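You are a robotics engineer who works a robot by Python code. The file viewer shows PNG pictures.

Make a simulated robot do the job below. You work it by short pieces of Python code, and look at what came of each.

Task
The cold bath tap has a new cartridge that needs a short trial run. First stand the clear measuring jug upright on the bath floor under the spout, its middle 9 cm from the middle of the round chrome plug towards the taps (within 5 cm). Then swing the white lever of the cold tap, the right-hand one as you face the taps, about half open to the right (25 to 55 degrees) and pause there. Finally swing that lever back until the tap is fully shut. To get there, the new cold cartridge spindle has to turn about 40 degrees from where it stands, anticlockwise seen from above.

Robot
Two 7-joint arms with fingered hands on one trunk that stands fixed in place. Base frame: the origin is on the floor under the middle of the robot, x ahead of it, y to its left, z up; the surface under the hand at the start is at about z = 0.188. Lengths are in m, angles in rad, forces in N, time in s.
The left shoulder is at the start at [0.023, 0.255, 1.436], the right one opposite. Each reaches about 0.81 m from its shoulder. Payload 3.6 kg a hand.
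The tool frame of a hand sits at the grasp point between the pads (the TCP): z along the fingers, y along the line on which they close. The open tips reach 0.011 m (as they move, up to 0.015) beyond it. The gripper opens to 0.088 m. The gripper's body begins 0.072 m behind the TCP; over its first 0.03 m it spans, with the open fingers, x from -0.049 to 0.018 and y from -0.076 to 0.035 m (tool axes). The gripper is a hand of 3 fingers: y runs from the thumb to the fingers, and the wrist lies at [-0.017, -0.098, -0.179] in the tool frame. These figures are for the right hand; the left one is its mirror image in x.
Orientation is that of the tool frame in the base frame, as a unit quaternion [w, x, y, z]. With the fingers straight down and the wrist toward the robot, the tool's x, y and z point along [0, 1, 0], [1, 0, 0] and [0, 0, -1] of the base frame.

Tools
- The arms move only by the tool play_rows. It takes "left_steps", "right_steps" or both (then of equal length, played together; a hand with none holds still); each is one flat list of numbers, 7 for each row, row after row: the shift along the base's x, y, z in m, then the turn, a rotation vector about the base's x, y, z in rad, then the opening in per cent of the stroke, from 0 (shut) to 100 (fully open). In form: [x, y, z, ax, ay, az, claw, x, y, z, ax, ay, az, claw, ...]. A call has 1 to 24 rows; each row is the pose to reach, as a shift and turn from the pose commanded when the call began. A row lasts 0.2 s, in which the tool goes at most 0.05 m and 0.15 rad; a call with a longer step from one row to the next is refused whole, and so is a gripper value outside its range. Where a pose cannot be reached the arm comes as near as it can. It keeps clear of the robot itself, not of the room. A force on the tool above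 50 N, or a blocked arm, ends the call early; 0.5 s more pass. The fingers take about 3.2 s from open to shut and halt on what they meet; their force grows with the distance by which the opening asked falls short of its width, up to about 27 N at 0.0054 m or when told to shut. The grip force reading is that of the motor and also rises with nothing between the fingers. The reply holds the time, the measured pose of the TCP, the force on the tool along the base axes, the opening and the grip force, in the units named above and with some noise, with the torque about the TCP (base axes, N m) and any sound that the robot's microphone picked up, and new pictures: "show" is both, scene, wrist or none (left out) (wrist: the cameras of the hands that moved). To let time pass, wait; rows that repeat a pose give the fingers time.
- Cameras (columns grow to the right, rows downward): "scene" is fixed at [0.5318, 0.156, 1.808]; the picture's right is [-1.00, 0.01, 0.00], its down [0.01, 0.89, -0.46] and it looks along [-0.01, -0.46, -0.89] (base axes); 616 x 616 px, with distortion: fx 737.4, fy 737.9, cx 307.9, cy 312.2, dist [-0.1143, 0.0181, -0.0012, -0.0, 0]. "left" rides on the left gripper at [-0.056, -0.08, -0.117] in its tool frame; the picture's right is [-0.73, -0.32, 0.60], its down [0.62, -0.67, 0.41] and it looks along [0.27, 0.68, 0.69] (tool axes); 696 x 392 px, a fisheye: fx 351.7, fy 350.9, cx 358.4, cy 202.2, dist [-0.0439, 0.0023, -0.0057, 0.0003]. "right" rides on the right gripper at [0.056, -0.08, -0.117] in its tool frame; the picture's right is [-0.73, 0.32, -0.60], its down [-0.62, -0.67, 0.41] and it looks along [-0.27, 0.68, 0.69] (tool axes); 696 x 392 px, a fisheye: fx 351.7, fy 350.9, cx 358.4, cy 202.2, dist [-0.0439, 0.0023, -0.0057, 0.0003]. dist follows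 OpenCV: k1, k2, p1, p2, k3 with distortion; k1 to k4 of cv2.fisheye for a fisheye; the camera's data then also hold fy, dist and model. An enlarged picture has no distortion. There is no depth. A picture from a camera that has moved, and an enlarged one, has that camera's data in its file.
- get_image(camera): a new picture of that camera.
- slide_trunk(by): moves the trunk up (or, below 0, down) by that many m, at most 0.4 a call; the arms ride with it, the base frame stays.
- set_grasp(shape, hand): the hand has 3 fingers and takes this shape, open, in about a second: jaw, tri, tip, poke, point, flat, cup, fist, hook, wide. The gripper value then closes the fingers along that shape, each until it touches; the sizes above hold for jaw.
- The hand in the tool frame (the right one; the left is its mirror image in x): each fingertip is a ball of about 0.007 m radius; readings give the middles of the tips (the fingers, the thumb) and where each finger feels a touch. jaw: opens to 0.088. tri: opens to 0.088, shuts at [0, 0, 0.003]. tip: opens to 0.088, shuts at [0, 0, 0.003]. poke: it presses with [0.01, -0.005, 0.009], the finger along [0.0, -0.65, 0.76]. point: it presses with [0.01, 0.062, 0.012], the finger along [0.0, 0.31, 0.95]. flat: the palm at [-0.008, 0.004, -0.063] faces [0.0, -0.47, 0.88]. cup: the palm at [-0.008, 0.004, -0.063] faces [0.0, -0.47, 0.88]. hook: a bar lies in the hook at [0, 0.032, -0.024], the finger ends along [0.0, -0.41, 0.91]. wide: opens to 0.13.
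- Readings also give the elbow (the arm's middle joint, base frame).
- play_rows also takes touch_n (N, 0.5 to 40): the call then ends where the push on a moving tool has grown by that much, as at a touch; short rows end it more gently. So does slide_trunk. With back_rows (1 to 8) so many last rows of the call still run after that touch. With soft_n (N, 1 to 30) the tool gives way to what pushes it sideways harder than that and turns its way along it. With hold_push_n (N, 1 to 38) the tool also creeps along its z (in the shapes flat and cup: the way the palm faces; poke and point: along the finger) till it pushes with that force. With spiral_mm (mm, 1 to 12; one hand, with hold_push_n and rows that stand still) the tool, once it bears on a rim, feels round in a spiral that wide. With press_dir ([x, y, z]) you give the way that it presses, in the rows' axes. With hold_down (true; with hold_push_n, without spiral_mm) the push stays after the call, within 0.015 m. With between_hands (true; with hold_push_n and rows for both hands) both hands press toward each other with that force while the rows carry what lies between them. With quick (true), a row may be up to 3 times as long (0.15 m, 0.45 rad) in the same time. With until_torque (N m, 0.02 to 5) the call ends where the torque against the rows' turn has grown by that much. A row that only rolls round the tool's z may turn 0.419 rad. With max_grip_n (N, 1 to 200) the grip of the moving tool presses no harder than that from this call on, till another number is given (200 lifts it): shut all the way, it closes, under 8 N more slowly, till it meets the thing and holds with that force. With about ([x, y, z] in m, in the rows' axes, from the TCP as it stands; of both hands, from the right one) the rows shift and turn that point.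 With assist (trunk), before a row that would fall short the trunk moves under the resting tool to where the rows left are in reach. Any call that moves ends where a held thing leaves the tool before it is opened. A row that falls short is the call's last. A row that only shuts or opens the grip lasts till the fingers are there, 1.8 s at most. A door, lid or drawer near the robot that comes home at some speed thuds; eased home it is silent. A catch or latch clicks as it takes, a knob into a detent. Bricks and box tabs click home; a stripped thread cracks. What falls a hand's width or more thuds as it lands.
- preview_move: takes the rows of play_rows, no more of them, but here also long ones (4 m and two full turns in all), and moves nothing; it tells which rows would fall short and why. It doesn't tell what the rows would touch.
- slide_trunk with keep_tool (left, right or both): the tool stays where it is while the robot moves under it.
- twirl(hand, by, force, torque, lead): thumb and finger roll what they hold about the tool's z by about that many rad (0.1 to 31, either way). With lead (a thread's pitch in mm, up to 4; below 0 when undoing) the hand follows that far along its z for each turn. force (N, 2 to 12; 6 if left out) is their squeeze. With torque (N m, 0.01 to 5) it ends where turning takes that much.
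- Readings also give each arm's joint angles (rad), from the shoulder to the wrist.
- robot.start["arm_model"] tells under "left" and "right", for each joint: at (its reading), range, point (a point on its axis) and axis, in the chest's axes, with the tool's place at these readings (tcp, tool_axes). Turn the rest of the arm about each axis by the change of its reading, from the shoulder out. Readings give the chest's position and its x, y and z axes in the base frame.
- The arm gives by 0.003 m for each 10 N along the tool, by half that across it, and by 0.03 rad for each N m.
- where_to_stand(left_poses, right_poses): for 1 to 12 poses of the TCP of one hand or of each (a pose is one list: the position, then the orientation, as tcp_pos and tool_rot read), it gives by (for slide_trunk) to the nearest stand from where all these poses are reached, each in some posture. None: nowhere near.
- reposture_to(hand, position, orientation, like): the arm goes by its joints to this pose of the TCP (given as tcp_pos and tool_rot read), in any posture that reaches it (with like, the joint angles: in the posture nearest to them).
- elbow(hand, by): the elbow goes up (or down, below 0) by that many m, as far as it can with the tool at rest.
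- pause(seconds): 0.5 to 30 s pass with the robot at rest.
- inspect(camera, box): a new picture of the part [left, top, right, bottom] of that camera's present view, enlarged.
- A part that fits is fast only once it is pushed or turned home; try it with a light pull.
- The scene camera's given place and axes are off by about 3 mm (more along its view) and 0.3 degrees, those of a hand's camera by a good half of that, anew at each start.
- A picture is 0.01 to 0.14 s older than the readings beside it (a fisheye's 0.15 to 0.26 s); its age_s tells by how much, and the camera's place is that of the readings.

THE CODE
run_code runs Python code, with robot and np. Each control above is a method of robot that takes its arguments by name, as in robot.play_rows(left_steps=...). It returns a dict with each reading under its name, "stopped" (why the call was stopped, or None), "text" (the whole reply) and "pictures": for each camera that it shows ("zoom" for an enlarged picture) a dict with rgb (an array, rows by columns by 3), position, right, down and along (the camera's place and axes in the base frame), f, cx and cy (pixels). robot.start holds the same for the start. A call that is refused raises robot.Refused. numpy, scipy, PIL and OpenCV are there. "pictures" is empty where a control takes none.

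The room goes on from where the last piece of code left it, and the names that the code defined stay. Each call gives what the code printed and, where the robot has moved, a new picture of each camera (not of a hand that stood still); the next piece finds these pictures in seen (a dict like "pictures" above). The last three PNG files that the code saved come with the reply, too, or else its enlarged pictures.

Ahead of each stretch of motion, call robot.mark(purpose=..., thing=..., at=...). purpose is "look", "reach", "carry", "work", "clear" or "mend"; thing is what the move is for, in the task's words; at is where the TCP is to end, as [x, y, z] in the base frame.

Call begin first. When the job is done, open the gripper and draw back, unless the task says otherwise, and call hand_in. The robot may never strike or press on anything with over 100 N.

Request:
begin()

```text
The code runs in /workdir/runs/start0.
t: 0.0
left_tcp_pos: [0.283, -0.0342, 0.8932]
left_tool_rot: [-0.001, 0.707, 0.707, 0.001]
left_ft_force: [0.0, 0.2, -0.5]
left_moment: [-0.02, 0.01, 0.0]
left_width: 0.0875
left_finger_force: 0.0
left_shape: jaw
left_fingertips: [[-0.0097, 0.0507, 0.0023], [0.0098, 0.051, 0.0033], [-0.0002, -0.0512, 0.0009]]
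left_joint angles: [-0.002, -0.01, -1.014, 1.492, -0.599, -1.187, 1.154]
left_elbow: [0.036, 0.2256, 1.1235]
right_tcp_pos: [0.2741, -0.3895, 0.9042]
right_tool_rot: [-0.001, 0.707, 0.708, 0.0]
right_ft_force: [0.3, 0.4, -0.6]
right_moment: [0.01, 0.03, 0.04]
right_width: 0.0879
right_finger_force: 0.0
right_shape: jaw
right_fingertips: [[0.01, 0.0511, 0.0034], [-0.0098, 0.0513, 0.0031], [-0.0001, -0.0509, 0.0003]]
right_joint angles: [-0.538, 0.738, -0.119, 1.84, 0.262, -0.564, 0.511]
right_elbow: [-0.0727, -0.4601, 1.2201]
trunk travel left (down, up): [-0.577, 0.18]
chest position: [0.0051, -0.0018, 1.4345]
chest axes: [[1.0, 0.0002, -0.0092], [-0.0002, 1.0, 0.0012], [0.0092, -0.0012, 1.0]]
at 0 s; pictures: scene, right, left
```

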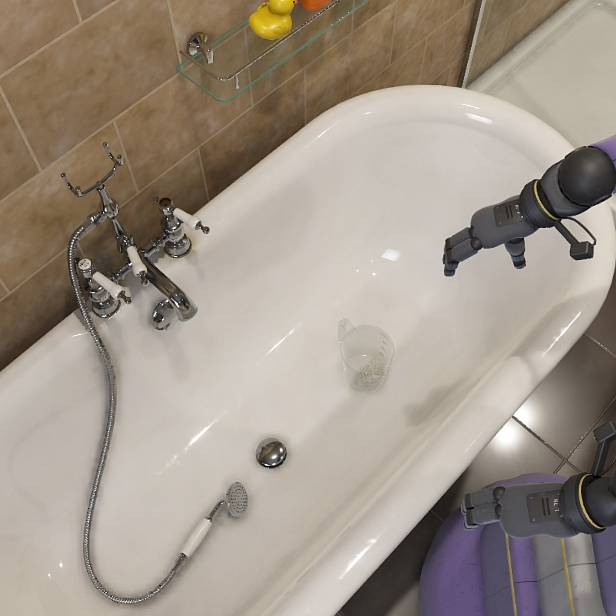

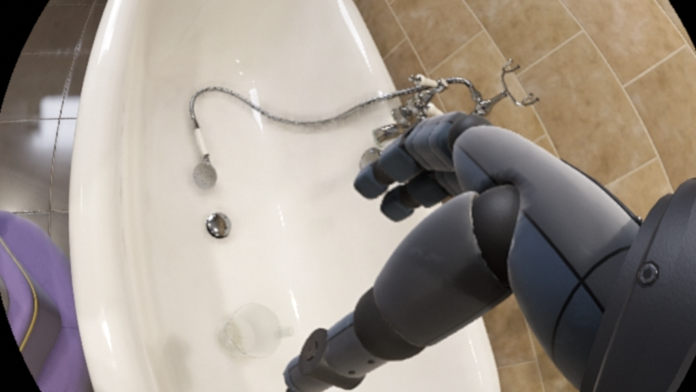

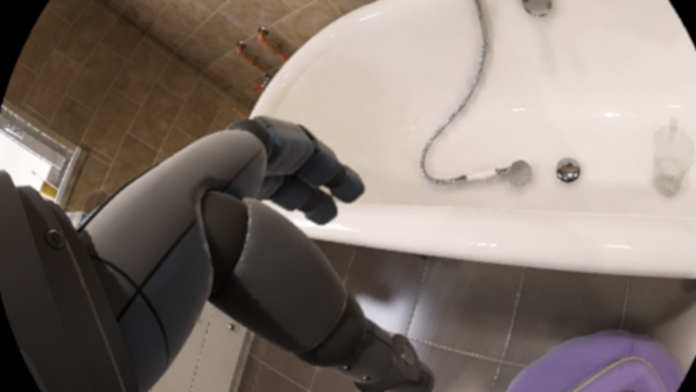

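```python
print(robot.start.keys())
for k,v in robot.start['pictures'].items():
    print(k,{a:b for a,b in v.items() if a!='rgb'})
print(robot.start['arm_model'])
from PIL import Image
import cv2
Z={}
for n,b in dict(taps=[60,150,240,330],jug=[310,300,420,410]).items():
    r=robot.inspect(camera='scene',box=b)
    Z[n]=r['pictures']['zoom']
    print({a:b for a,b in Z[n].items() if a!='rgb'},Z[n]['rgb'].shape)
```

```text
dict_keys(['stopped', 'text', 't', 'left_tcp_pos', 'left_tool_rot', 'left_ft_force', 'left_moment', 'left_width', 'left_finger_force', 'left_shape', 'left_fingertips', 'left_joint angles', 'left_elbow', 'right_tcp_pos', 'right_tool_rot', 'right_ft_force', 'right_moment', 'right_width', 'right_finger_force', 'right_shape', 'right_fingertips', 'right_joint angles', 'right_elbow', 'trunk travel left (down, up)', 'chest position', 'chest axes', 'pictures', 'arm_model'])
scene {'position': array([0.5318, 0.156 , 1.808 ]), 'right': array([-0.9999,  0.0143,  0.    ]), 'down': array([ 0.0127,  0.8868, -0.462 ]), 'along': array([-0.0066, -0.462 , -0.8869]), 'f': 737.4, 'cx': 307.9, 'cy': 312.2, 'fy': 737.9, 'dist': array([-0.1143,  0.0181, -0.0012, -0.    ,  0.    ]), 'model': 'radial', 'age_s': 0.014}
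right {'position': array([ 0.1935, -0.3322,  1.0233]), 'right': array([ 0.3205, -0.7352,  0.5973]), 'down': array([-0.6652, -0.6236, -0.4106]), 'along': array([ 0.6743, -0.2658, -0.6889]), 'f': 351.7, 'cx': 358.4, 'cy': 202.2, 'fy': 350.9, 'dist': array([-0.0439,  0.0023, -0.0057,  0.0003]), 'model': 'fisheye', 'age_s': 0.167}
left {'position': array([ 0.2052, -0.0895,  1.0101]), 'right': array([-0.3184, -0.7332, -0.6008]), 'down': array([-0.6663,  0.6239, -0.4084]), 'along': array([ 0.6743,  0.2703, -0.6871]), 'f': 351.7, 'cx': 358.4, 'cy': 202.2, 'fy': 350.9, 'dist': array([-0.0439,  0.0023, -0.0057,  0.0003]), 'model': 'fisheye', 'age_s': 0.21}
{'left': {'at': [-0.00105, -0.011, -1.01439, 1.49278, -0.5983, -1.187, 1.15349], 'range': [[-1.15192, 2.96706], [-0.40143, 2.56563], [-2.56563, 2.56563], [0.03491, 2.51327], [-2.86234, 2.86234], [-2.00713, 2.00713], [-3.00197, 3.00197]], 'point': [[0.0187, 0.1883, 0.0006], [0.0187, 0.2563, 0.0005], [0.0187, 0.2552, -0.0931], [0.0341, 0.2278, -0.3112], [0.0814, 0.1513, -0.3465], [0.1845, -0.0147, -0.3598], [0.218, -0.0147, -0.4034]], 'axis': [[0.0, -1.0, 0.0012], [1.0, 0.0, -0.0001], [0.0001, 0.0121, 0.9999], [-0.8491, -0.5281, 0.0065], [-0.5265, 0.8474, 0.0678], [-0.7249, -0.4059, -0.5566], [-0.609, 0.0, 0.7932]], 'slides': [False, False, False, False, False, False, False], 'tcp': [0.284, -0.0315, -0.5379], 'tool_axes': [[-0.0005, 1.0, -0.0004], [1.0, 0.0005, 0.009], [0.009, -0.0004, -1.0]]}, 'right': {'at': [-0.53686, 0.73775, -0.11921, 1.83888, 0.26093, -0.56392, 0.51225], 'range': [[-1.15192, 2.96706], [-0.40143, 2.56563], [-2.56563, 2.56563], [0.03491, 2.51327], [-2.86234, 2.86234], [-2.00713, 2.00713], [-3.00197, 3.00197]], 'point': [[0.0187, -0.1849, 0.001], [0.0187, -0.2529, 0.0011], [-0.0166, -0.3159, -0.0584], [-0.0755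, -0.4605, -0.2139], [0.0016, -0.4545, -0.2719], [0.1747, -0.4031, -0.3477], [0.2082, -0.4031, -0.3913]], 'axis': [[0.0, -1.0, 0.0012], [-0.8598, 0.0006, 0.5107], [-0.3779, -0.6734, -0.6354], [0.4433, -0.7341, 0.5143], [0.8839, 0.2626, -0.387], [0.3898, -0.8708, 0.2995], [0.6089, -0.0002, -0.7932]], 'slides': [False, False, False, False, False, False, False], 'tcp': [0.2741, -0.3864, -0.5258], 'tool_axes': [[-0.0012, 1.0, -0.0012], [1.0, 0.0012, 0.0089], [0.0089, -0.0012, -1.0]]}}
{'position': array([0.5318, 0.156 , 1.808 ]), 'right': array([-0.9999,  0.0143,  0.    ]), 'down': array([ 0.0127,  0.8868, -0.462 ]), 'along': array([-0.0066, -0.462 , -0.8869]), 'f': 2461.7, 'cx': 842.8, 'cy': 552.9, 'age_s': 0.014} (616, 616, 3)
{'position': array([0.5318, 0.156 , 1.808 ]), 'right': array([-0.9999,  0.0143,  0.    ]), 'down': array([ 0.0127,  0.8868, -0.462 ]), 'along': array([-0.0066, -0.462 , -0.8869]), 'f': 4110.4, 'cx': -12.0, 'cy': 68.1, 'age_s': 0.014} (616, 616, 3)
at 0 s; pictures: 002_zoom.png, 003_zoom.png
```

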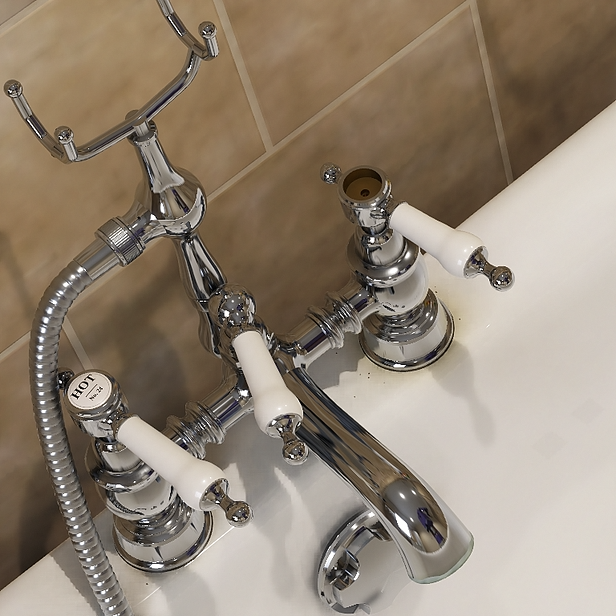

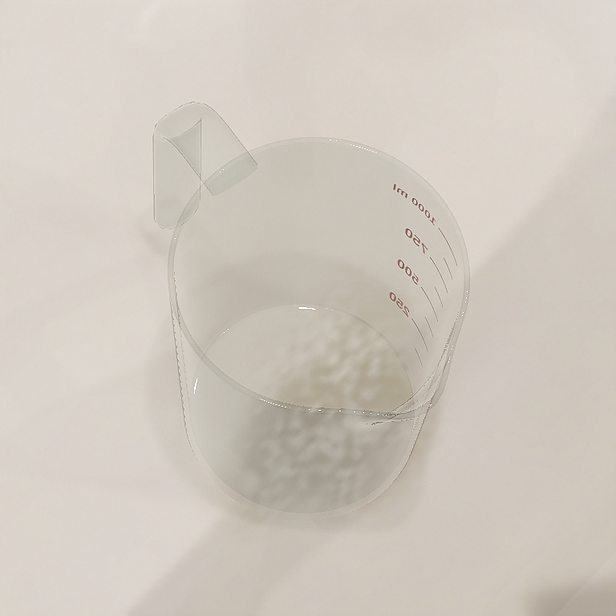

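```python
def ray(p,u,v):
    f=p['f'];fy=p.get('fy',f)
    K=np.array([[f,0,p['cx']],[0,fy,p['cy']],[0,0,1.]])
    pt=np.array([[[u,v]]],float)
    m=p.get('model')
    if m=='fisheye': x,y=cv2.fisheye.undistortPoints(pt,K,np.array(p['dist']).reshape(4,1))[0,0]
    elif m=='radial': x,y=cv2.undistortPoints(pt,K,np.array(p['dist']))[0,0]
    else: x,y=(u-p['cx'])/f,(v-p['cy'])/fy
    d=x*np.array(p['right'])+y*np.array(p['down'])+np.array(p['along'])
    return np.array(p['position']),d/np.linalg.norm(d)
def proj(p,P):
    P=np.atleast_2d(P)-np.array(p['position'])
    c=np.stack([P@p['right'],P@p['down'],P@p['along']],1)
    f=p['f'];fy=p.get('fy',f)
    K=np.array([[f,0,p['cx']],[0,fy,p['cy']],[0,0,1.]])
    m=p.get('model')
    if m=='fisheye': return cv2.fisheye.projectPoints(c.reshape(-1,1,3),np.zeros(3),np.zeros(3),K,np.array(p['dist']))[0].reshape(-1,2)
    d=np.array(p['dist']) if m=='radial' else np.zeros(5)
    return cv2.projectPoints(c,np.zeros(3),np.zeros(3),K,d)[0].reshape(-1,2)
def atz(p,u,v,z):
    o,d=ray(p,u,v);return o+d*(z-o[2])/d[2]
def tri(*obs):
    A=np.zeros((3,3));b=np.zeros(3);R=[ray(*o) for o in obs]
    for o,d in R:
        M=np.eye(3)-np.outer(d,d);A+=M;b+=M@o
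    P=np.linalg.solve(A,b)
    return P,[round(float(np.linalg.norm(np.cross(P-o,d))),4) for o,d in R]
np.set_printoptions(precision=4,suppress=True)
def zoom(n,cam,box):
    Z[n]=robot.inspect(camera=cam,box=box)['pictures']['zoom'];return Z[n]
zoom('r_taps','right',[350,50,470,170]);zoom('r_jug','right',[190,270,310,390]);zoom('l_jug','left',[600,105,696,205])
```

```text
at 0 s; pictures: 004_zoom.png, 005_zoom.png, 006_zoom.png
```

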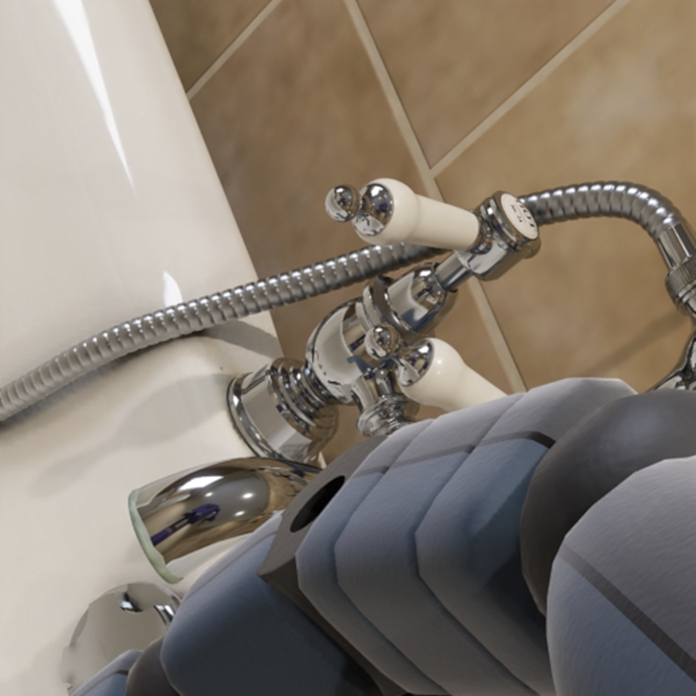

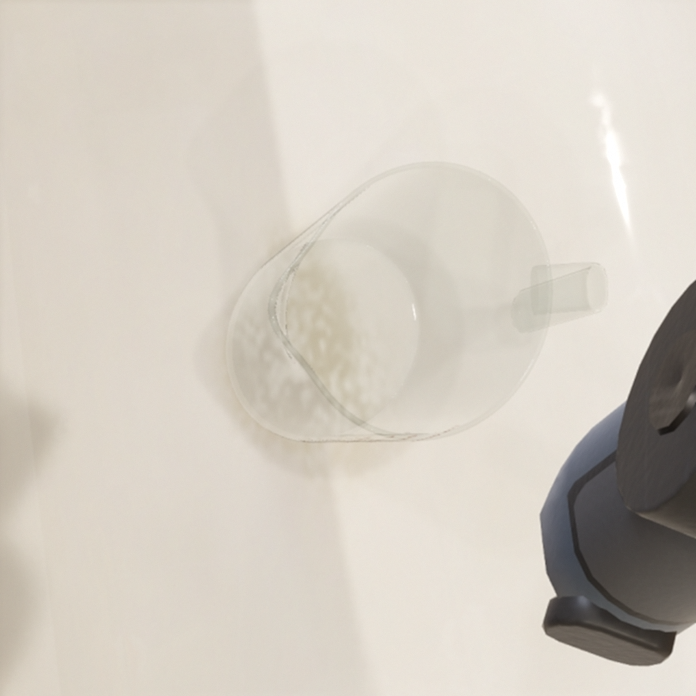

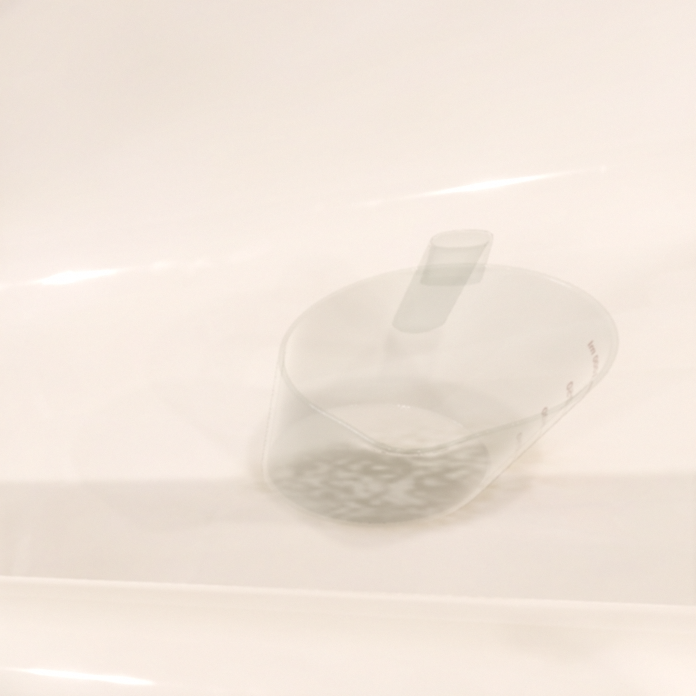

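```python
zoom('cold','scene',[140,180,220,260]);zoom('plug','scene',[210,420,310,520]);zoom('r_plug','right',[170,150,270,250])
```

```text
at 0 s; pictures: 007_zoom.png, 008_zoom.png, 009_zoom.png
```

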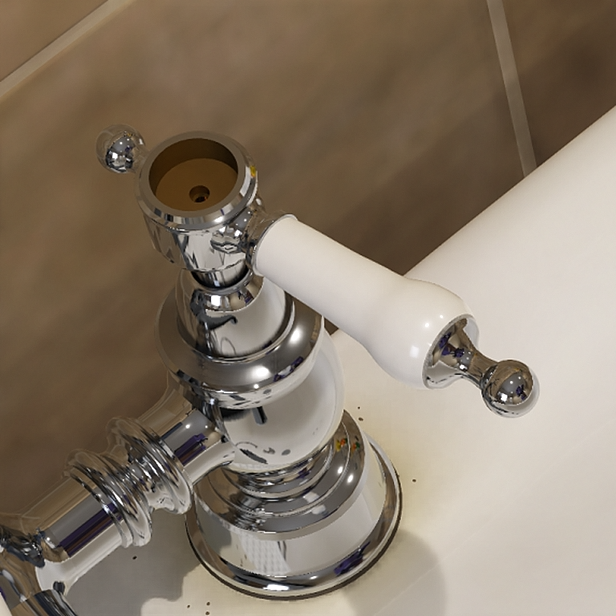

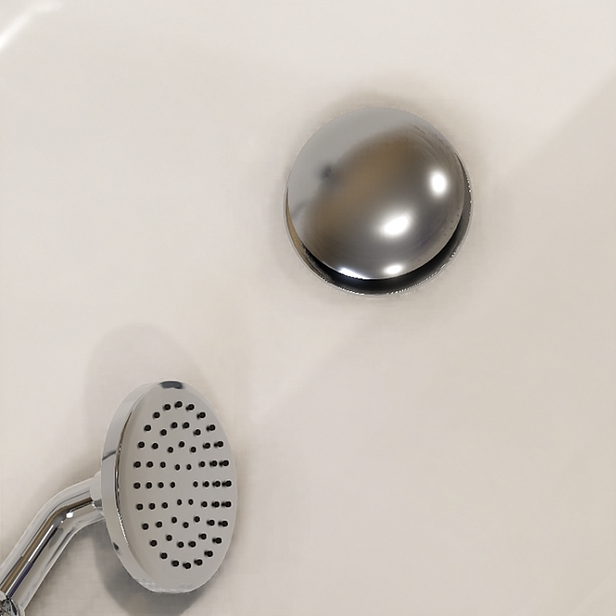

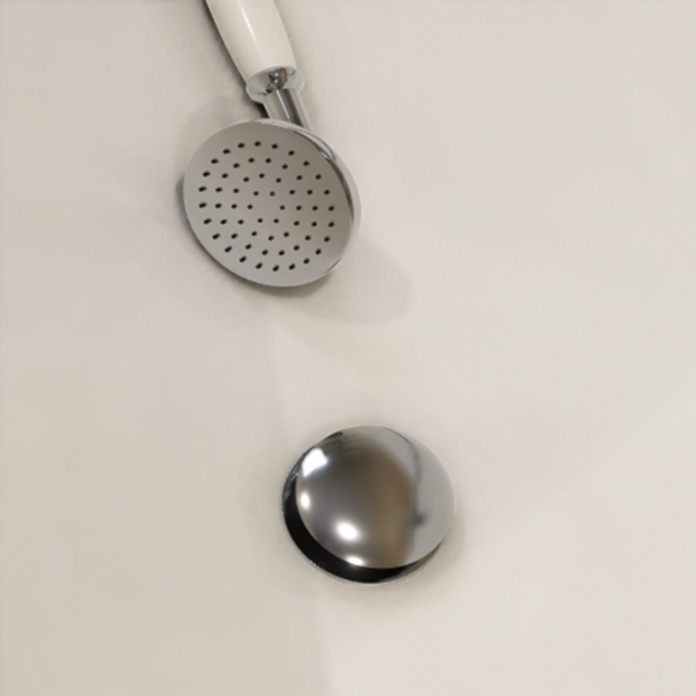

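```python
S=robot.start['pictures']
zoom('l_plug','left',[500,130,600,230])
print('plug',tri((Z['plug'],376,194),(Z['r_plug'],375,497)))
print('plug base',tri((Z['plug'],378,205),(Z['r_plug'],366,508)))
print('shower',tri((Z['plug'],183,485),(Z['r_plug'],267,207)))
print('hot ball',tri((Z['taps'],238,513),(Z['r_taps'],342,203)))
print('hot cap',tri((Z['taps'],89,390),(Z['r_taps'],520,215)))
print('div ball',tri((Z['taps'],295,451),(Z['r_taps'],380,341)))
print('spout',tri((Z['taps'],442,560),(Z['r_taps'],152,537)))
print('jug spout',tri((Z['jug'],412,420),(Z['r_jug'],271,318),(Z['l_jug'],393,452)))
print('jug handle root',tri((Z['jug'],232,178),(Z['r_jug'],532,290),(Z['l_jug'],452,278)))
print('jug handle end',tri((Z['jug'],178,112),(Z['r_jug'],606,285),(Z['l_jug'],462,233)))
print('jug base',tri((Z['jug'],302,410),(Z['r_jug'],322,340),(Z['l_jug'],376,464)))
zoom('hot','scene',[65,245,145,325]);zoom('cold2','scene',[150,190,190,230])
```

```text
plug (array([ 0.6093, -0.3297,  0.2064]), [0.0029, 0.0029])
plug base (array([ 0.6093, -0.3296,  0.1933]), [0.0032, 0.0032])
shower (array([ 0.6759, -0.2184,  0.2301]), [0.0036, 0.0036])
hot ball (array([ 0.8225, -0.4292,  0.7391]), [0.0017, 0.0017])
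hot cap (array([ 0.9001, -0.4934,  0.7535]), [0.0024, 0.0024])
div ball (array([ 0.8014, -0.4733,  0.7227]), [0.0015, 0.0015])
spout (array([ 0.7394, -0.4587,  0.6313]), [0.0027, 0.0027])
jug spout (array([ 0.3596, -0.4641,  0.3163]), [0.0029, 0.0031, 0.0037])
jug handle root (array([ 0.4248, -0.5646,  0.3224]), [0.0023, 0.0016, 0.0028])
jug handle end (array([ 0.4463, -0.5979,  0.3163]), [0.003, 0.004, 0.0045])
jug base (array([ 0.3901, -0.5182,  0.1934]), [0.0017, 0.0022, 0.0025])
at 0 s; pictures: 010_zoom.png, 011_zoom.png, 012_zoom.png
```

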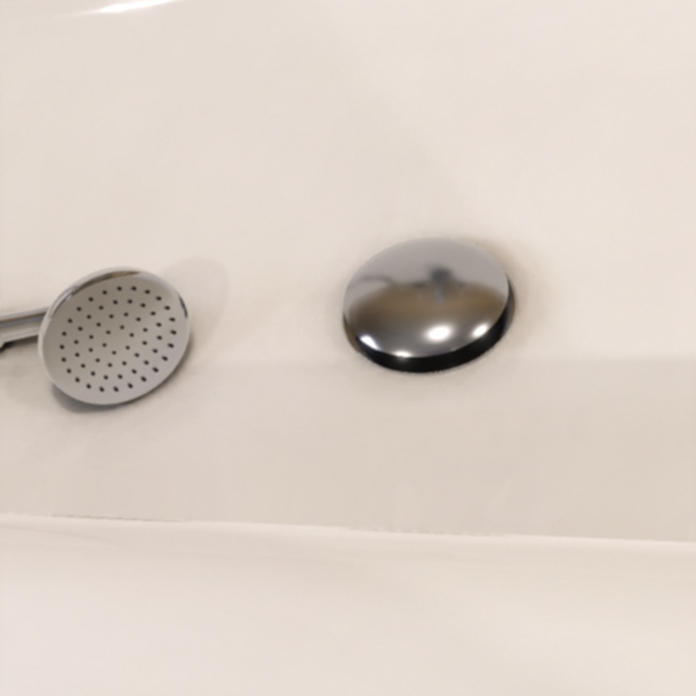

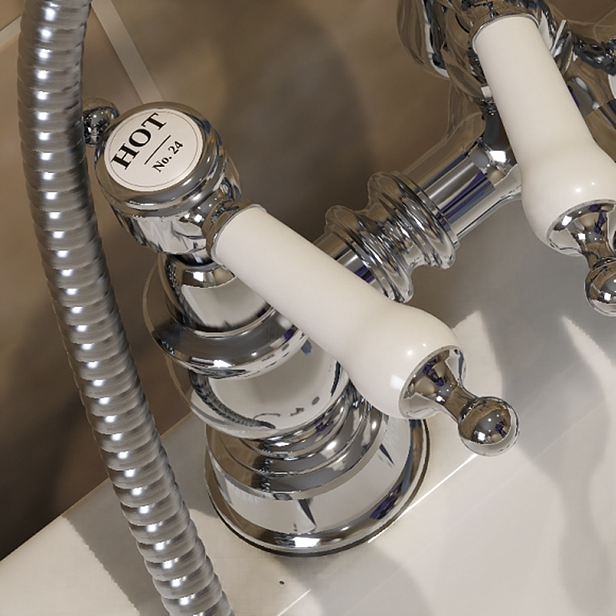

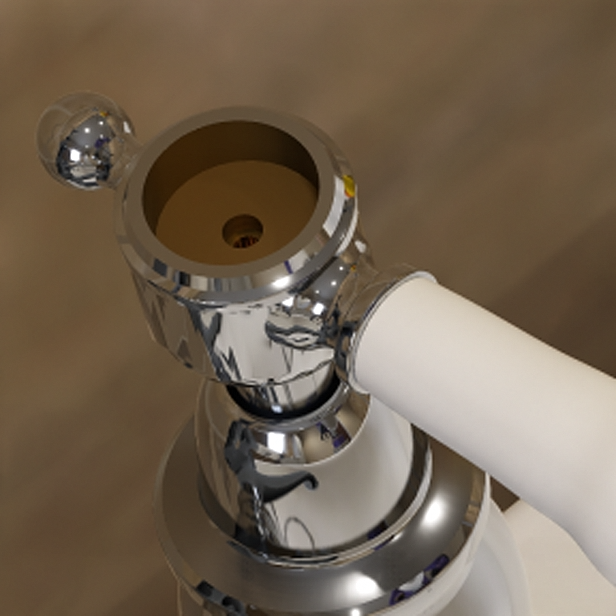

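```python
from scipy.spatial.transform import Rotation as Rot
from scipy.optimize import least_squares
print('plug3',tri((Z['plug'],376,194),(Z['r_plug'],375,497),(Z['l_plug'],426,298)))
# jug rim fit
rim={'jug':[(320,138),(270,147),(168,265),(185,330),(230,385),(380,152),(440,198),(469,275),(180,215)],
 'r_jug':[(430,161),(480,173),(525,215),(548,265),(535,360),(490,415),(440,437),(375,178)],
 'l_jug':[(281,360),(300,318),(350,285),(530,270),(590,295),(618,345),(600,385),(300,398)]}
base={'jug':[(310,516),(250,505),(200,460),(370,500),(405,460),(305,305),(230,330)],'r_jug':[(224,350),(240,405),(290,438),(235,305),(418,310),(380,252)],'l_jug':[(263,465),(300,503),(380,523),(450,510)]}
def fitc(D,x0):
    def res(x):
        return np.array([np.linalg.norm(atz(Z[k],u,v,x[2])[:2]-x[:2])-x[3] for k in D for u,v in D[k]])
    s=least_squares(res,x0);return s.x,np.abs(s.fun).max()
print('rim',fitc(rim,[.39,-.52,.32,.056]));print('base',fitc(base,[.39,-.52,.19,.05]))
for z in (0.745,0.75,0.755):
    print(z,'cold hub top',atz(Z['cold'],195,175,z),'ball',atz(Z['cold'],510,388,z-.012),'back ball',atz(Z['cold'],120,148,z-.012),'hot',atz(Z['hot'],152,149,z+.003),atz(Z['hot'],489,425,z-.012))
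print('hot base',tri((Z['hot'],318,470),(Z['r_taps'],272,425)))
for z in (.6,.62): print(atz(Z['hot'],318,470,z),atz(Z['cold'],293,510,z))
for uv in [(340,612),(430,510),(520,405),(600,300)]: print('outer rim',atz(S['scene'],*uv,.6))
for uv in [(70,200),(75,300),(85,100)]: print('outer rim r',atz(S['right'],*uv,.6))
for uv in [(350,246),(500,264),(650,276)]: print('outer rim l',atz(S['left'],*uv,.6))
for uv in [(370,205),(500,217),(650,222)]: print('inner rim l',atz(S['left'],*uv,.61))
def quat(R):
    q=Rot.from_matrix(R).as_quat();return [q[3],*q[:3]]
def mat(q): return Rot.from_quat([*q[1:],q[0]]).as_matrix()
R0=np.array([[0,1,0],[1,0,0],[0,0,-1.]]).T
def ori(yaw,pitch=0,roll=0):
    # pitch>0: fingers lean forward
    return Rot.from_euler('z',yaw,degrees=True).as_matrix()@Rot.from_euler('y',-pitch,degrees=True).as_matrix()@Rot.from_euler('x',roll,degrees=True).as_matrix()@R0
for yaw in (-30,0,33):
  for pitch in (0,20):
    print(yaw,pitch,robot.where_to_stand(right_poses=[[.39,-.518,.30,*quat(ori(yaw,pitch))]])['text'],'|',robot.where_to_stand(right_poses=[[.674,-.392,.30,*quat(ori(yaw,pitch))]])['text'])
```

```text
plug3 (array([ 0.6098, -0.3292,  0.2011]), [0.0018, 0.0047, 0.0033])
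rim (array([ 0.3933, -0.5167,  0.3345,  0.0594]), np.float64(0.0042657088086327025))
base (array([ 0.3916, -0.5159,  0.2015,  0.0488]), np.float64(0.0028691595900037434))
0.745 cold hub top [ 0.774  -0.6206  0.745 ] ball [ 0.6996 -0.5682  0.733 ] back ball [ 0.795  -0.6374  0.733 ] hot [ 0.9016 -0.4938  0.748 ] [ 0.8231 -0.4303  0.733 ]
0.75 cold hub top [ 0.7728 -0.617   0.75  ] ball [ 0.6988 -0.5649  0.738 ] back ball [ 0.7938 -0.6337  0.738 ] hot [ 0.8999 -0.4907  0.753 ] [ 0.8217 -0.4276  0.738 ]
0.755 cold hub top [ 0.7717 -0.6133  0.755 ] ball [ 0.698  -0.5615  0.743 ] back ball [ 0.7926 -0.6301  0.743 ] hot [ 0.8981 -0.4876  0.758 ] [ 0.8204 -0.4249  0.743 ]
hot base (array([ 0.899 , -0.4913,  0.6074]), [0.004, 0.004])
[ 0.9003 -0.4907  0.6   ] [ 0.774  -0.6212  0.6   ]
[ 0.8942 -0.48    0.62  ] [ 0.77   -0.6084  0.62  ]
outer rim [0.4805 0.0514 0.6   ]
outer rim [ 0.328  -0.1052  0.6   ]
outer rim [ 0.1537 -0.2845  0.6   ]
outer rim [-0.0318 -0.4911  0.6   ]
outer rim r [ 0.2921 -0.1543  0.6   ]
outer rim r [ 0.2044 -0.2407  0.6   ]
outer rim r [ 0.4095 -0.0481  0.6   ]
outer rim l [0.5441 0.118  0.6   ]
outer rim l [ 0.3687 -0.0615  0.6   ]
outer rim l [ 0.2306 -0.2007  0.6   ]
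inner rim l [0.5762 0.052  0.61  ]
inner rim l [ 0.4159 -0.0964  0.61  ]
inner rim l [ 0.2767 -0.2393  0.61  ]
-30 0 by: -0.5 | by: None
-30 20 by: -0.5 | by: None
0 0 by: -0.5 | by: None
0 20 by: -0.5 | by: None
33 0 by: None | by: None
33 20 by: None | by: None
at 0 s; pictures: scene
```

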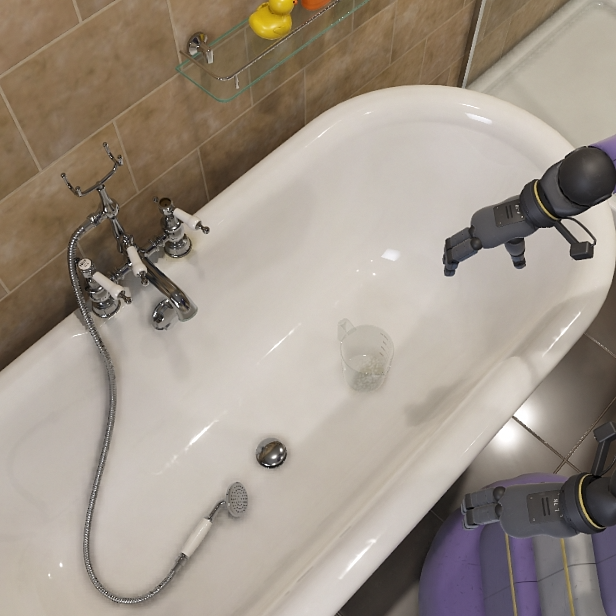

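```python
print(atz(Z['hot'],97,123,.738),atz(Z['hot'],489,425,.738))
def wts(ps,hand='right'):
    return robot.where_to_stand(**{hand+'_poses':[[*map(float,p),*map(float,quat(R))] for p,R in ps]})['text'][4:]
for P in ([.674,-.392,.31],[.62,-.38,.31],[.39,-.518,.31]):
  print(P)
  for yaw in (-90,-60,-40,-20,0,20):
    print(yaw,[ (pitch,wts([(P,ori(yaw,pitch))])) for pitch in (0,10,20,30,45,60)])
```

```text
[ 0.9185 -0.507   0.738 ] [ 0.8217 -0.4276  0.738 ]
[0.674, -0.392, 0.31]
-90 [(0, 'None'), (10, 'None'), (20, 'None'), (30, 'None'), (45, 'None'), (60, 'None')]
-60 [(0, 'None'), (10, 'None'), (20, 'None'), (30, 'None'), (45, 'None'), (60, 'None')]
-40 [(0, 'None'), (10, 'None'), (20, 'None'), (30, 'None'), (45, 'None'), (60, 'None')]
-20 [(0, 'None'), (10, 'None'), (20, 'None'), (30, 'None'), (45, 'None'), (60, 'None')]
0 [(0, 'None'), (10, 'None'), (20, 'None'), (30, 'None'), (45, 'None'), (60, 'None')]
20 [(0, 'None'), (10, 'None'), (20, 'None'), (30, 'None'), (45, 'None'), (60, 'None')]
[0.62, -0.38, 0.31]
-90 [(0, 'None'), (10, 'None'), (20, 'None'), (30, 'None'), (45, 'None'), (60, 'None')]
-60 [(0, 'None'), (10, 'None'), (20, 'None'), (30, 'None'), (45, 'None'), (60, 'None')]
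-40 [(0, 'None'), (10, 'None'), (20, 'None'), (30, 'None'), (45, 'None'), (60, 'None')]
-20 [(0, 'None'), (10, 'None'), (20, 'None'), (30, 'None'), (45, 'None'), (60, 'None')]
0 [(0, 'None'), (10, 'None'), (20, 'None'), (30, 'None'), (45, 'None'), (60, 'None')]
20 [(0, 'None'), (10, 'None'), (20, 'None'), (30, 'None'), (45, 'None'), (60, 'None')]
[0.39, -0.518, 0.31]
-90 [(0, '-0.5'), (10, '-0.5'), (20, '-0.5'), (30, '-0.5'), (45, 'None'), (60, 'None')]
-60 [(0, '-0.5'), (10, '-0.5'), (20, '-0.5'), (30, '-0.5'), (45, 'None'), (60, 'None')]
-40 [(0, '-0.5'), (10, '-0.5'), (20, '-0.5'), (30, '-0.5'), (45, 'None'), (60, 'None')]
-20 [(0, '-0.5'), (10, '-0.5'), (20, '-0.5'), (30, '-0.5'), (45, 'None'), (60, 'None')]
0 [(0, '-0.5'), (10, '-0.5'), (20, '-0.5'), (30, 'None'), (45, 'None'), (60, 'None')]
20 [(0, '-0.5'), (10, '-0.5'), (20, 'None'), (30, 'None'), (45, 'None'), (60, 'None')]
at 0 s; pictures: scene
```

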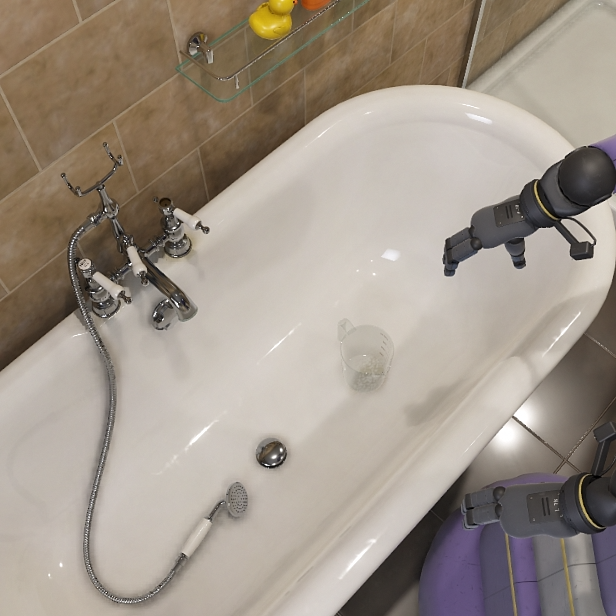

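```python
AM=robot.start['arm_model']
def fk(q,hand='right'):
    m=AM[hand];R=np.eye(3);t=np.zeros(3);pts=[]
    for i in range(7):
        p=np.array(m['point'][i]);a=np.array(m['axis'][i]);a=a/np.linalg.norm(a)
        pts.append(R@p+t)
        Ri=Rot.from_rotvec(a*(q[i]-m['at'][i])).as_matrix()
        t=t+R@(p-Ri@p);R=R@Ri
    return R@np.array(m['tcp'])+t,R@np.array(m['tool_axes']).T,np.array(pts)
print(robot.where_to_stand(right_poses=[[.39,-.518,.30,*quat(ori(0,0))]]))
for z in (.31,.35,.45,.6,.75,.9):
    print(z,[(x,wts([([x,-.38,z],ori(-10,15))])) for x in (.45,.5,.54,.58,.62,.66,.7,.74,.78,.82,.86)])
print(robot.preview_move(right_steps=[.35,0,-.59,0,-.25,0,100])['text'])
print(robot.preview_move(right_steps=[.30,0,-.59,0,-.25,0,100])['text'])
```

```text
{'stopped': None, 'text': 'by: -0.5', 'by': -0.5, 'pictures': {}}
0.31 [(0.45, '-0.5'), (0.5, '-0.5'), (0.54, '-0.5'), (0.58, '-0.5'), (0.62, 'None'), (0.66, 'None'), (0.7, 'None'), (0.74, 'None'), (0.78, 'None'), (0.82, 'None'), (0.86, 'None')]
0.35 [(0.45, '-0.5'), (0.5, '-0.5'), (0.54, '-0.5'), (0.58, '-0.5'), (0.62, '-0.5'), (0.66, '-0.5'), (0.7, 'None'), (0.74, 'None'), (0.78, 'None'), (0.82, 'None'), (0.86, 'None')]
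0.45 [(0.45, '-0.5'), (0.5, '-0.5'), (0.54, '-0.5'), (0.58, '-0.5'), (0.62, '-0.5'), (0.66, '-0.5'), (0.7, '-0.5'), (0.74, '-0.5'), (0.78, 'None'), (0.82, 'None'), (0.86, 'None')]
0.6 [(0.45, '-0.3'), (0.5, '-0.4'), (0.54, '-0.4'), (0.58, '-0.4'), (0.62, '-0.4'), (0.66, '-0.5'), (0.7, '-0.5'), (0.74, '-0.5'), (0.78, '-0.5'), (0.82, '-0.5'), (0.86, 'None')]
0.75 [(0.45, '-0.2'), (0.5, '-0.2'), (0.54, '-0.3'), (0.58, '-0.3'), (0.62, '-0.3'), (0.66, '-0.4'), (0.7, '-0.4'), (0.74, '-0.5'), (0.78, '-0.5'), (0.82, '-0.5'), (0.86, '-0.5')]
0.9 [(0.45, '-0.1'), (0.5, '-0.1'), (0.54, '-0.1'), (0.58, '-0.2'), (0.62, '-0.2'), (0.66, '-0.3'), (0.7, '-0.4'), (0.74, '-0.5'), (0.78, '-0.5'), (0.82, '-0.5'), (0.86, 'None')]
right hand would fall short: row 1 (row 1: the arm is stretched; short by 0.487 m and 0.175 rad; the last pose is in reach with the trunk moved by -0.55 m; with assist the robot looks for a place from which the rows are in reach)
right fingertips at the last pose, as now bent (base frame): [[0.674, -0.377, 0.326], [0.674, -0.397, 0.326], [0.575, -0.388, 0.303]]
right hand would fall short: row 1 (row 1: the arm is stretched; short by 0.463 m and 0.175 rad; the last pose is in reach with the trunk moved by -0.5 m; with assist the robot looks for a place from which the rows are in reach)
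right fingertips at the last pose, as now bent (base frame): [[0.624, -0.377, 0.326], [0.624, -0.397, 0.326], [0.525, -0.388, 0.303]]
at 0 s; pictures: scene
```

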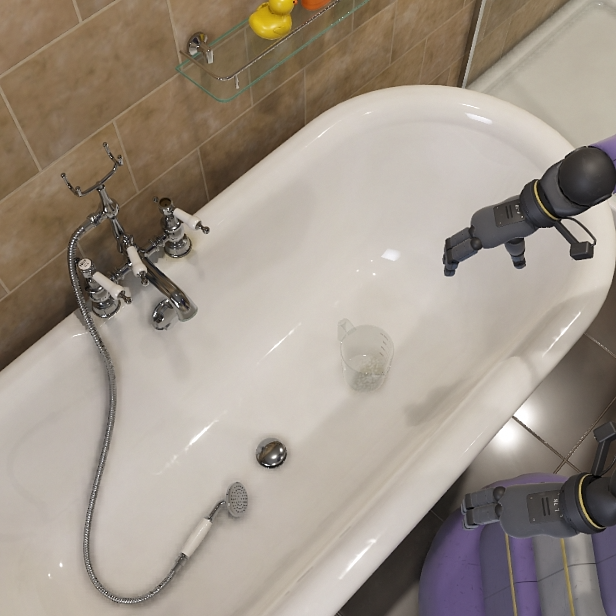

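```python
import re
last=robot.start
def cur(hand='right'): return np.array(last[hand+'_tcp_pos']),mat(last[hand+'_tool_rot'])
def pv(P,R,hand='right',full=False):
    p0,Rc=cur(hand)
    t=robot.preview_move(**{hand+'_steps':[*map(float,np.array(P)-p0),*map(float,Rot.from_matrix(R@Rc.T).as_rotvec()),100]})['text']
    if full: return t
    m=re.search(r'trunk moved by (\S+)',t)
    return m.group(1) if m else ('ok' if 'short' not in t else 'X')
for P in ([.674,-.392,.31],[.65,-.39,.31],[.62,-.38,.31]):
  print(P)
  for yaw in (-60,-40,-20,0,20):
    print(yaw,[ (pitch,pv(P,ori(yaw,pitch))) for pitch in (0,10,20,30,45)])
print(pv([.674,-.392,.31],ori(-20,0),full=True))
P=[.72,-.58,.738]
for yaw in (-135,-110,-90,-60,-35,0,20,55):
    print(yaw,[ (pitch,pv(P,ori(yaw,pitch))) for pitch in (0,10,20,30,45)])
```

```text
[0.674, -0.392, 0.31]
-60 [(0, '-0.55'), (10, '-0.55'), (20, '-0.55'), (30, '-0.55'), (45, 'X')]
-40 [(0, '-0.55'), (10, '-0.55'), (20, '-0.55'), (30, '-0.55'), (45, '-0.55')]
-20 [(0, '-0.55'), (10, '-0.55'), (20, '-0.55'), (30, '-0.55'), (45, '-0.55')]
0 [(0, '-0.55'), (10, '-0.55'), (20, '-0.55'), (30, '-0.55'), (45, 'X')]
20 [(0, '-0.55'), (10, '-0.55'), (20, '-0.55'), (30, '-0.55'), (45, 'X')]
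[0.65, -0.39, 0.31]
-60 [(0, '-0.55'), (10, '-0.55'), (20, '-0.55'), (30, '-0.55'), (45, 'X')]
-40 [(0, '-0.55'), (10, '-0.55'), (20, '-0.55'), (30, '-0.55'), (45, '-0.55')]
-20 [(0, '-0.55'), (10, '-0.55'), (20, '-0.55'), (30, '-0.55'), (45, '-0.55')]
0 [(0, '-0.55'), (10, '-0.55'), (20, '-0.55'), (30, '-0.55'), (45, '-0.55')]
20 [(0, '-0.55'), (10, '-0.55'), (20, '-0.55'), (30, '-0.55'), (45, 'X')]
[0.62, -0.38, 0.31]
-60 [(0, '-0.55'), (10, '-0.55'), (20, '-0.55'), (30, '-0.55'), (45, '-0.55')]
-40 [(0, '-0.55'), (10, '-0.55'), (20, '-0.55'), (30, '-0.55'), (45, '-0.55')]
-20 [(0, '-0.55'), (10, '-0.55'), (20, '-0.55'), (30, '-0.55'), (45, '-0.55')]
0 [(0, '-0.55'), (10, '-0.55'), (20, '-0.55'), (30, '-0.55'), (45, '-0.55')]
20 [(0, '-0.55'), (10, '-0.55'), (20, '-0.55'), (30, '-0.55'), (45, '-0.55')]
right hand would fall short: row 1 (row 1: the arm is stretched; short by 0.512 m and 0.244 rad; the last pose is in reach with the trunk moved by -0.55 m; with assist the robot looks for a place from which the rows are in reach)
right fingertips at the last pose, as now bent (base frame): [[0.725, -0.398, 0.309], [0.718, -0.417, 0.309], [0.626, -0.373, 0.311]]
-135 [(0, 'X'), (10, 'X'), (20, 'X'), (30, 'X'), (45, 'X')]
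-110 [(0, '-0.55'), (10, '-0.55'), (20, '-0.55'), (30, '-0.55'), (45, '-0.55')]
-90 [(0, '-0.5'), (10, '-0.55'), (20, '-0.55'), (30, '-0.55'), (45, '-0.55')]
-60 [(0, '-0.5'), (10, '-0.45'), (20, '-0.45'), (30, '-0.45'), (45, '-0.45')]
-35 [(0, '-0.5'), (10, '-0.45'), (20, '-0.4'), (30, '-0.4'), (45, '-0.4')]
0 [(0, '-0.55'), (10, '-0.5'), (20, '-0.45'), (30, '-0.45'), (45, '-0.45')]
20 [(0, '-0.5'), (10, '-0.5'), (20, '-0.55'), (30, '-0.55'), (45, '-0.55')]
55 [(0, 'X'), (10, 'X'), (20, 'X'), (30, 'X'), (45, 'X')]
at 0 s; pictures: scene
```

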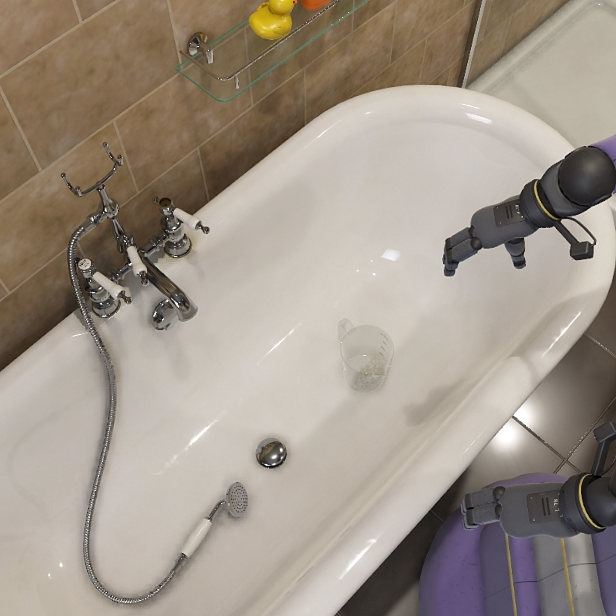

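```python
print('cabinet',atz(S['left'],252,335,0),atz(S['left'],238,390,0))
def dark_trace(p,pts):
    g=cv2.cvtColor(p['rgb'],cv2.COLOR_RGB2GRAY).astype(float)
    from scipy.interpolate import splprep,splev
    from scipy.ndimage import map_coordinates
    tck,_=splprep(np.array(pts,float).T,s=0);t=np.linspace(0,1,300)
    c=np.array(splev(t,tck)).T;d=np.array(splev(t,tck,der=1)).T;d/=np.linalg.norm(d,axis=1)[:,None];n=np.c_[-d[:,1],d[:,0]]
    out=[];k=np.linspace(-9,9,37)
    for a,b in zip(c,n):
        q=a+k[:,None]*b;v=map_coordinates(g,[q[:,1],q[:,0]],order=1);w=np.clip(np.percentile(v,85)-v-25,0,30)
        out.append(a+b*(w@k/max(w.sum(),1e-6)))
    from scipy.ndimage import gaussian_filter1d
    return gaussian_filter1d(np.array(out),4,axis=0,mode='nearest')
hs=dark_trace(S['scene'],[(92,328),(106,358),(112,395),(106,445),(95,490),(87,535),(90,572),(115,598)])
hr=dark_trace(S['right'],[(395,95),(370,102),(340,116),(305,123),(270,115),(240,98),(212,89),(194,99)])
RR=[ray(S['right'],*q) for q in hr]
for q in hs[::12]:
    o,d=ray(S['scene'],*q);e=[abs((o2-o)@np.cross(d,d2))/np.linalg.norm(np.cross(d,d2)) for o2,d2 in RR]
    j=int(np.argmin(e));P,r=tri((S['scene'],*q),(S['right'],*hr[j]));print(j,'s %.3f t %.3f z %.3f'%((P[0]-P[1])/2**.5,(P[0]+P[1])/2**.5,P[2]),r)
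print('overflow',tri((S['scene'],163,315),(S['left'],537,4),(S['right'],372,160)))
for yaw in (-15,0,15,30): print(yaw,pv([.392,-.516,.30],ori(yaw)),pv([.68,-.40,.30],ori(yaw)))
```

```text
cabinet [0.9781 1.1001 0.    ] [0.7512 1.2998 0.    ]
15 s 0.960 t 0.337 z 0.606 [0.0003, 0.0003]
27 s 0.948 t 0.341 z 0.592 [0.0001, 0.0001]
42 s 0.939 t 0.345 z 0.566 [0.0002, 0.0002]
58 s 0.932 t 0.350 z 0.536 [0.0001, 0.0001]
74 s 0.928 t 0.358 z 0.501 [0.0, 0.0]
88 s 0.924 t 0.368 z 0.468 [0.0003, 0.0003]
101 s 0.917 t 0.380 z 0.439 [0.0001, 0.0001]
113 s 0.913 t 0.394 z 0.410 [0.0001, 0.0001]
124 s 0.908 t 0.410 z 0.383 [0.0002, 0.0002]
134 s 0.902 t 0.427 z 0.359 [0.0002, 0.0002]
144 s 0.897 t 0.445 z 0.334 [0.0005, 0.0005]
153 s 0.891 t 0.464 z 0.313 [0.0004, 0.0004]
162 s 0.884 t 0.483 z 0.292 [0.0004, 0.0004]
170 s 0.878 t 0.503 z 0.271 [0.0003, 0.0003]
179 s 0.869 t 0.523 z 0.253 [0.0001, 0.0001]
188 s 0.857 t 0.542 z 0.244 [0.0004, 0.0004]
198 s 0.842 t 0.561 z 0.242 [0.0001, 0.0001]
206 s 0.832 t 0.580 z 0.225 [0.0005, 0.0005]
215 s 0.819 t 0.599 z 0.216 [0.0005, 0.0005]
225 s 0.801 t 0.616 z 0.213 [0.0, 0.0]
234 s 0.783 t 0.632 z 0.209 [0.0005, 0.0005]
244 s 0.762 t 0.645 z 0.208 [0.0003, 0.0003]
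253 s 0.741 t 0.654 z 0.205 [0.0, 0.0]
263 s 0.717 t 0.658 z 0.206 [0.0004, 0.0004]
273 s 0.693 t 0.657 z 0.203 [0.0001, 0.0001]
overflow (array([ 0.8064, -0.51  ,  0.5242]), [0.001, 0.0065, 0.0058])
-15 -0.5 -0.55
0 -0.5 -0.55
15 -0.5 -0.55
30 -0.55 X
at 0 s; pictures: scene
```

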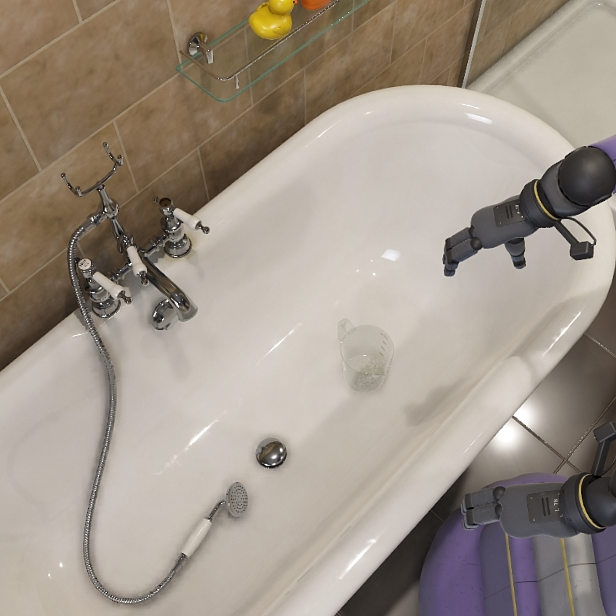

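```python
from scipy.interpolate import PchipInterpolator
def rows(hand,wps,claw,n=None,v=0.035,w=0.1):
    p0,Rc=cur(hand)
    W=np.array([np.zeros(6)]+[np.r_[np.array(P)-p0,Rot.from_matrix(R@Rc.T).as_rotvec() if R is not None else np.zeros(3)] for P,R in wps])
    d=np.diff(W,axis=0);c=np.r_[0,np.cumsum(np.maximum(np.maximum(np.linalg.norm(d[:,:3],axis=1)/v,np.linalg.norm(d[:,3:],axis=1)/w),1e-3))]
    if n is None: n=int(min(24,max(2,np.ceil(c[-1]*1.25))))
    t=np.arange(1,n+1)/n;s=.5*t+.5*(3*t*t-2*t**3)
    X=PchipInterpolator(c/c[-1],W)(s)
    cl=np.full(n,claw) if np.isscalar(claw) else claw[0]+(claw[1]-claw[0])*t
    return [float(x) for x in np.c_[X,cl].ravel()]
def show(r,keys=('tcp_pos','tool_rot','ft_force','moment','width','finger_force','joint angles','elbow')):
    global last
    last={**last,**r};print(r['text'])
    return r
rs=rows('right',[([.392,-.516,1.0],ori(0))],100,n=10);ls=rows('left',[([.36,.20,1.05],ori(0))],100,n=10)
print(robot.preview_move(right_steps=rs,left_steps=ls)['text'])
robot.mark(purpose='reach',thing='clear measuring jug',at=[.392,-.516,.43])
show(robot.play_rows(right_steps=rs,left_steps=ls))
show(robot.slide_trunk(by=-0.27))
```

```text
every row is in reach
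left fingertips at the last pose, as now bent (base frame): [[0.411, 0.192, 1.048], [0.411, 0.212, 1.048], [0.309, 0.202, 1.05]]
right fingertips at the last pose, as now bent (base frame): [[0.443, -0.504, 0.999], [0.443, -0.524, 0.999], [0.341, -0.514, 1.001]]
t: 3.2
left_tcp_pos: [0.3609, 0.2017, 1.0511]
left_tool_rot: [-0.002, 0.707, 0.707, 0.001]
left_ft_force: [0.6, 0.4, 0.4]
left_moment: [0.0, -0.02, 0.01]
left_width: 0.0875
left_finger_force: 0.1
left_shape: jaw
left_fingertips: [[-0.0097, 0.0507, 0.0023], [0.0098, 0.051, 0.0033], [-0.0002, -0.0512, 0.0009]]
left_joint angles: [0.045, 0.588, -0.571, 2.232, 0.073, -1.417, 0.78]
left_elbow: [0.0579, 0.4152, 1.1663]
right_tcp_pos: [0.3931, -0.5141, 1.0027]
right_tool_rot: [-0.001, 0.707, 0.708, 0.0]
right_ft_force: [0.1, 0.6, 0.2]
right_moment: [-0.01, 0.0, -0.02]
right_width: 0.0879
right_finger_force: 0.0
right_shape: jaw
right_fingertips: [[0.01, 0.0511, 0.0034], [-0.0098, 0.0513, 0.0031], [-0.0001, -0.0509, 0.0003]]
right_joint angles: [-0.145, 1.18, -0.281, 1.592, 0.983, -0.532, 0.243]
right_elbow: [0.0319, -0.5402, 1.3074]
left joints allow a turn about the tool's z of: [4.363, -1.222]
right joints allow a turn about the tool's z of: [3.665, -0.175]
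trunk travel left (down, up): [-0.577, 0.18]
chest position: [0.0053, -0.0003, 1.4352]
chest axes: [[1.0, 0.0, -0.0097], [0.0, 1.0, 0.0007], [0.0097, -0.0007, 1.0]]
t: 7.1
left_tcp_pos: [0.3596, 0.2021, 0.7821]
left_tool_rot: [-0.002, 0.707, 0.707, 0.001]
left_ft_force: [0.1, 0.4, -0.1]
left_moment: [0.04, -0.01, -0.01]
left_width: 0.0875
left_finger_force: 0.1
left_shape: jaw
left_fingertips: [[-0.0097, 0.0507, 0.0023], [0.0098, 0.051, 0.0033], [-0.0002, -0.0512, 0.0009]]
left_joint angles: [-0.098, 0.419, -0.386, 2.37, -0.045, -1.433, 0.565]
left_elbow: [0.0301, 0.3715, 0.8768]
right_tcp_pos: [0.3909, -0.5138, 0.7325]
right_tool_rot: [-0.001, 0.707, 0.708, 0.0]
right_ft_force: [0.1, 0.3, -0.2]
right_moment: [-0.02, 0.02, 0.01]
right_width: 0.0879
right_finger_force: 0.0
right_shape: jaw
right_fingertips: [[0.01, 0.0511, 0.0034], [-0.0098, 0.0513, 0.0031], [-0.0001, -0.0509, 0.0003]]
right_joint angles: [-0.377, 1.279, -0.086, 1.728, 0.876, -0.421, 0.435]
right_elbow: [0.0491, -0.5542, 1.069]
trunk travel left (down, up): [-0.307, 0.45]
chest position: [0.0493, -0.0008, 1.1642]
chest axes: [[0.992, 0.0001, -0.126], [0.0, 1.0, 0.0009], [0.126, -0.0009, 0.992]]
at 7 s; pictures: scene, right, left
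```

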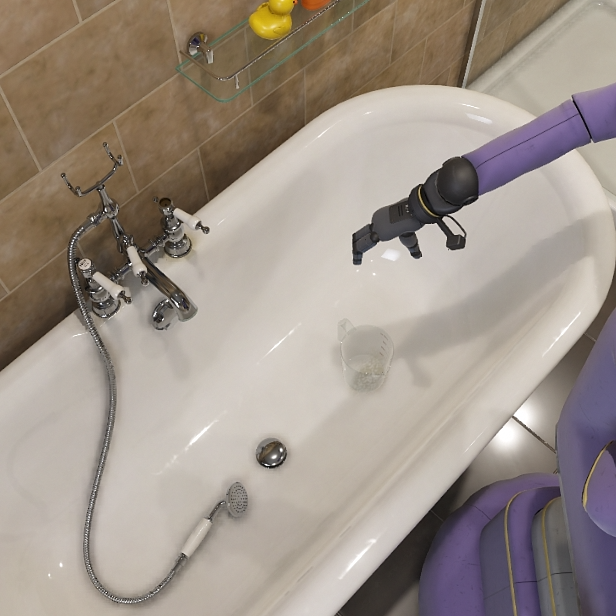

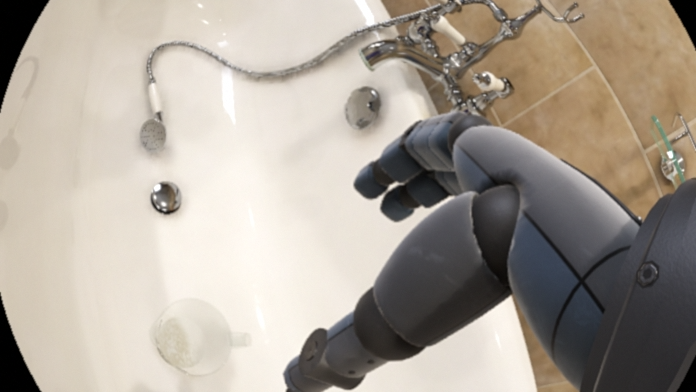

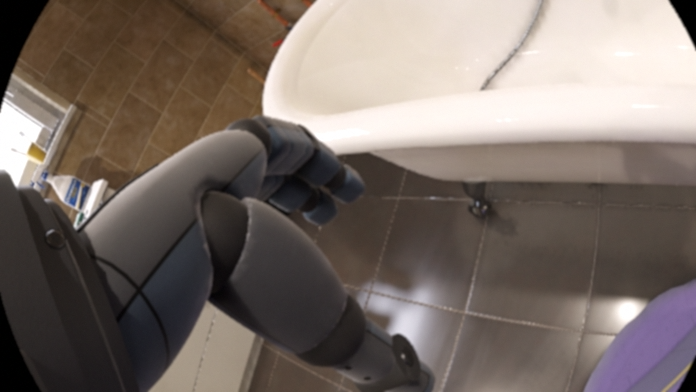

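```python
zoom('r2_cold','right',[445,50,525,130]);zoom('r2_hot','right',[400,0,480,70]);zoom('r2_jug','right',[145,280,257,392])
```

```text
at 7 s; pictures: 335_zoom.png, 336_zoom.png, 337_zoom.png
```

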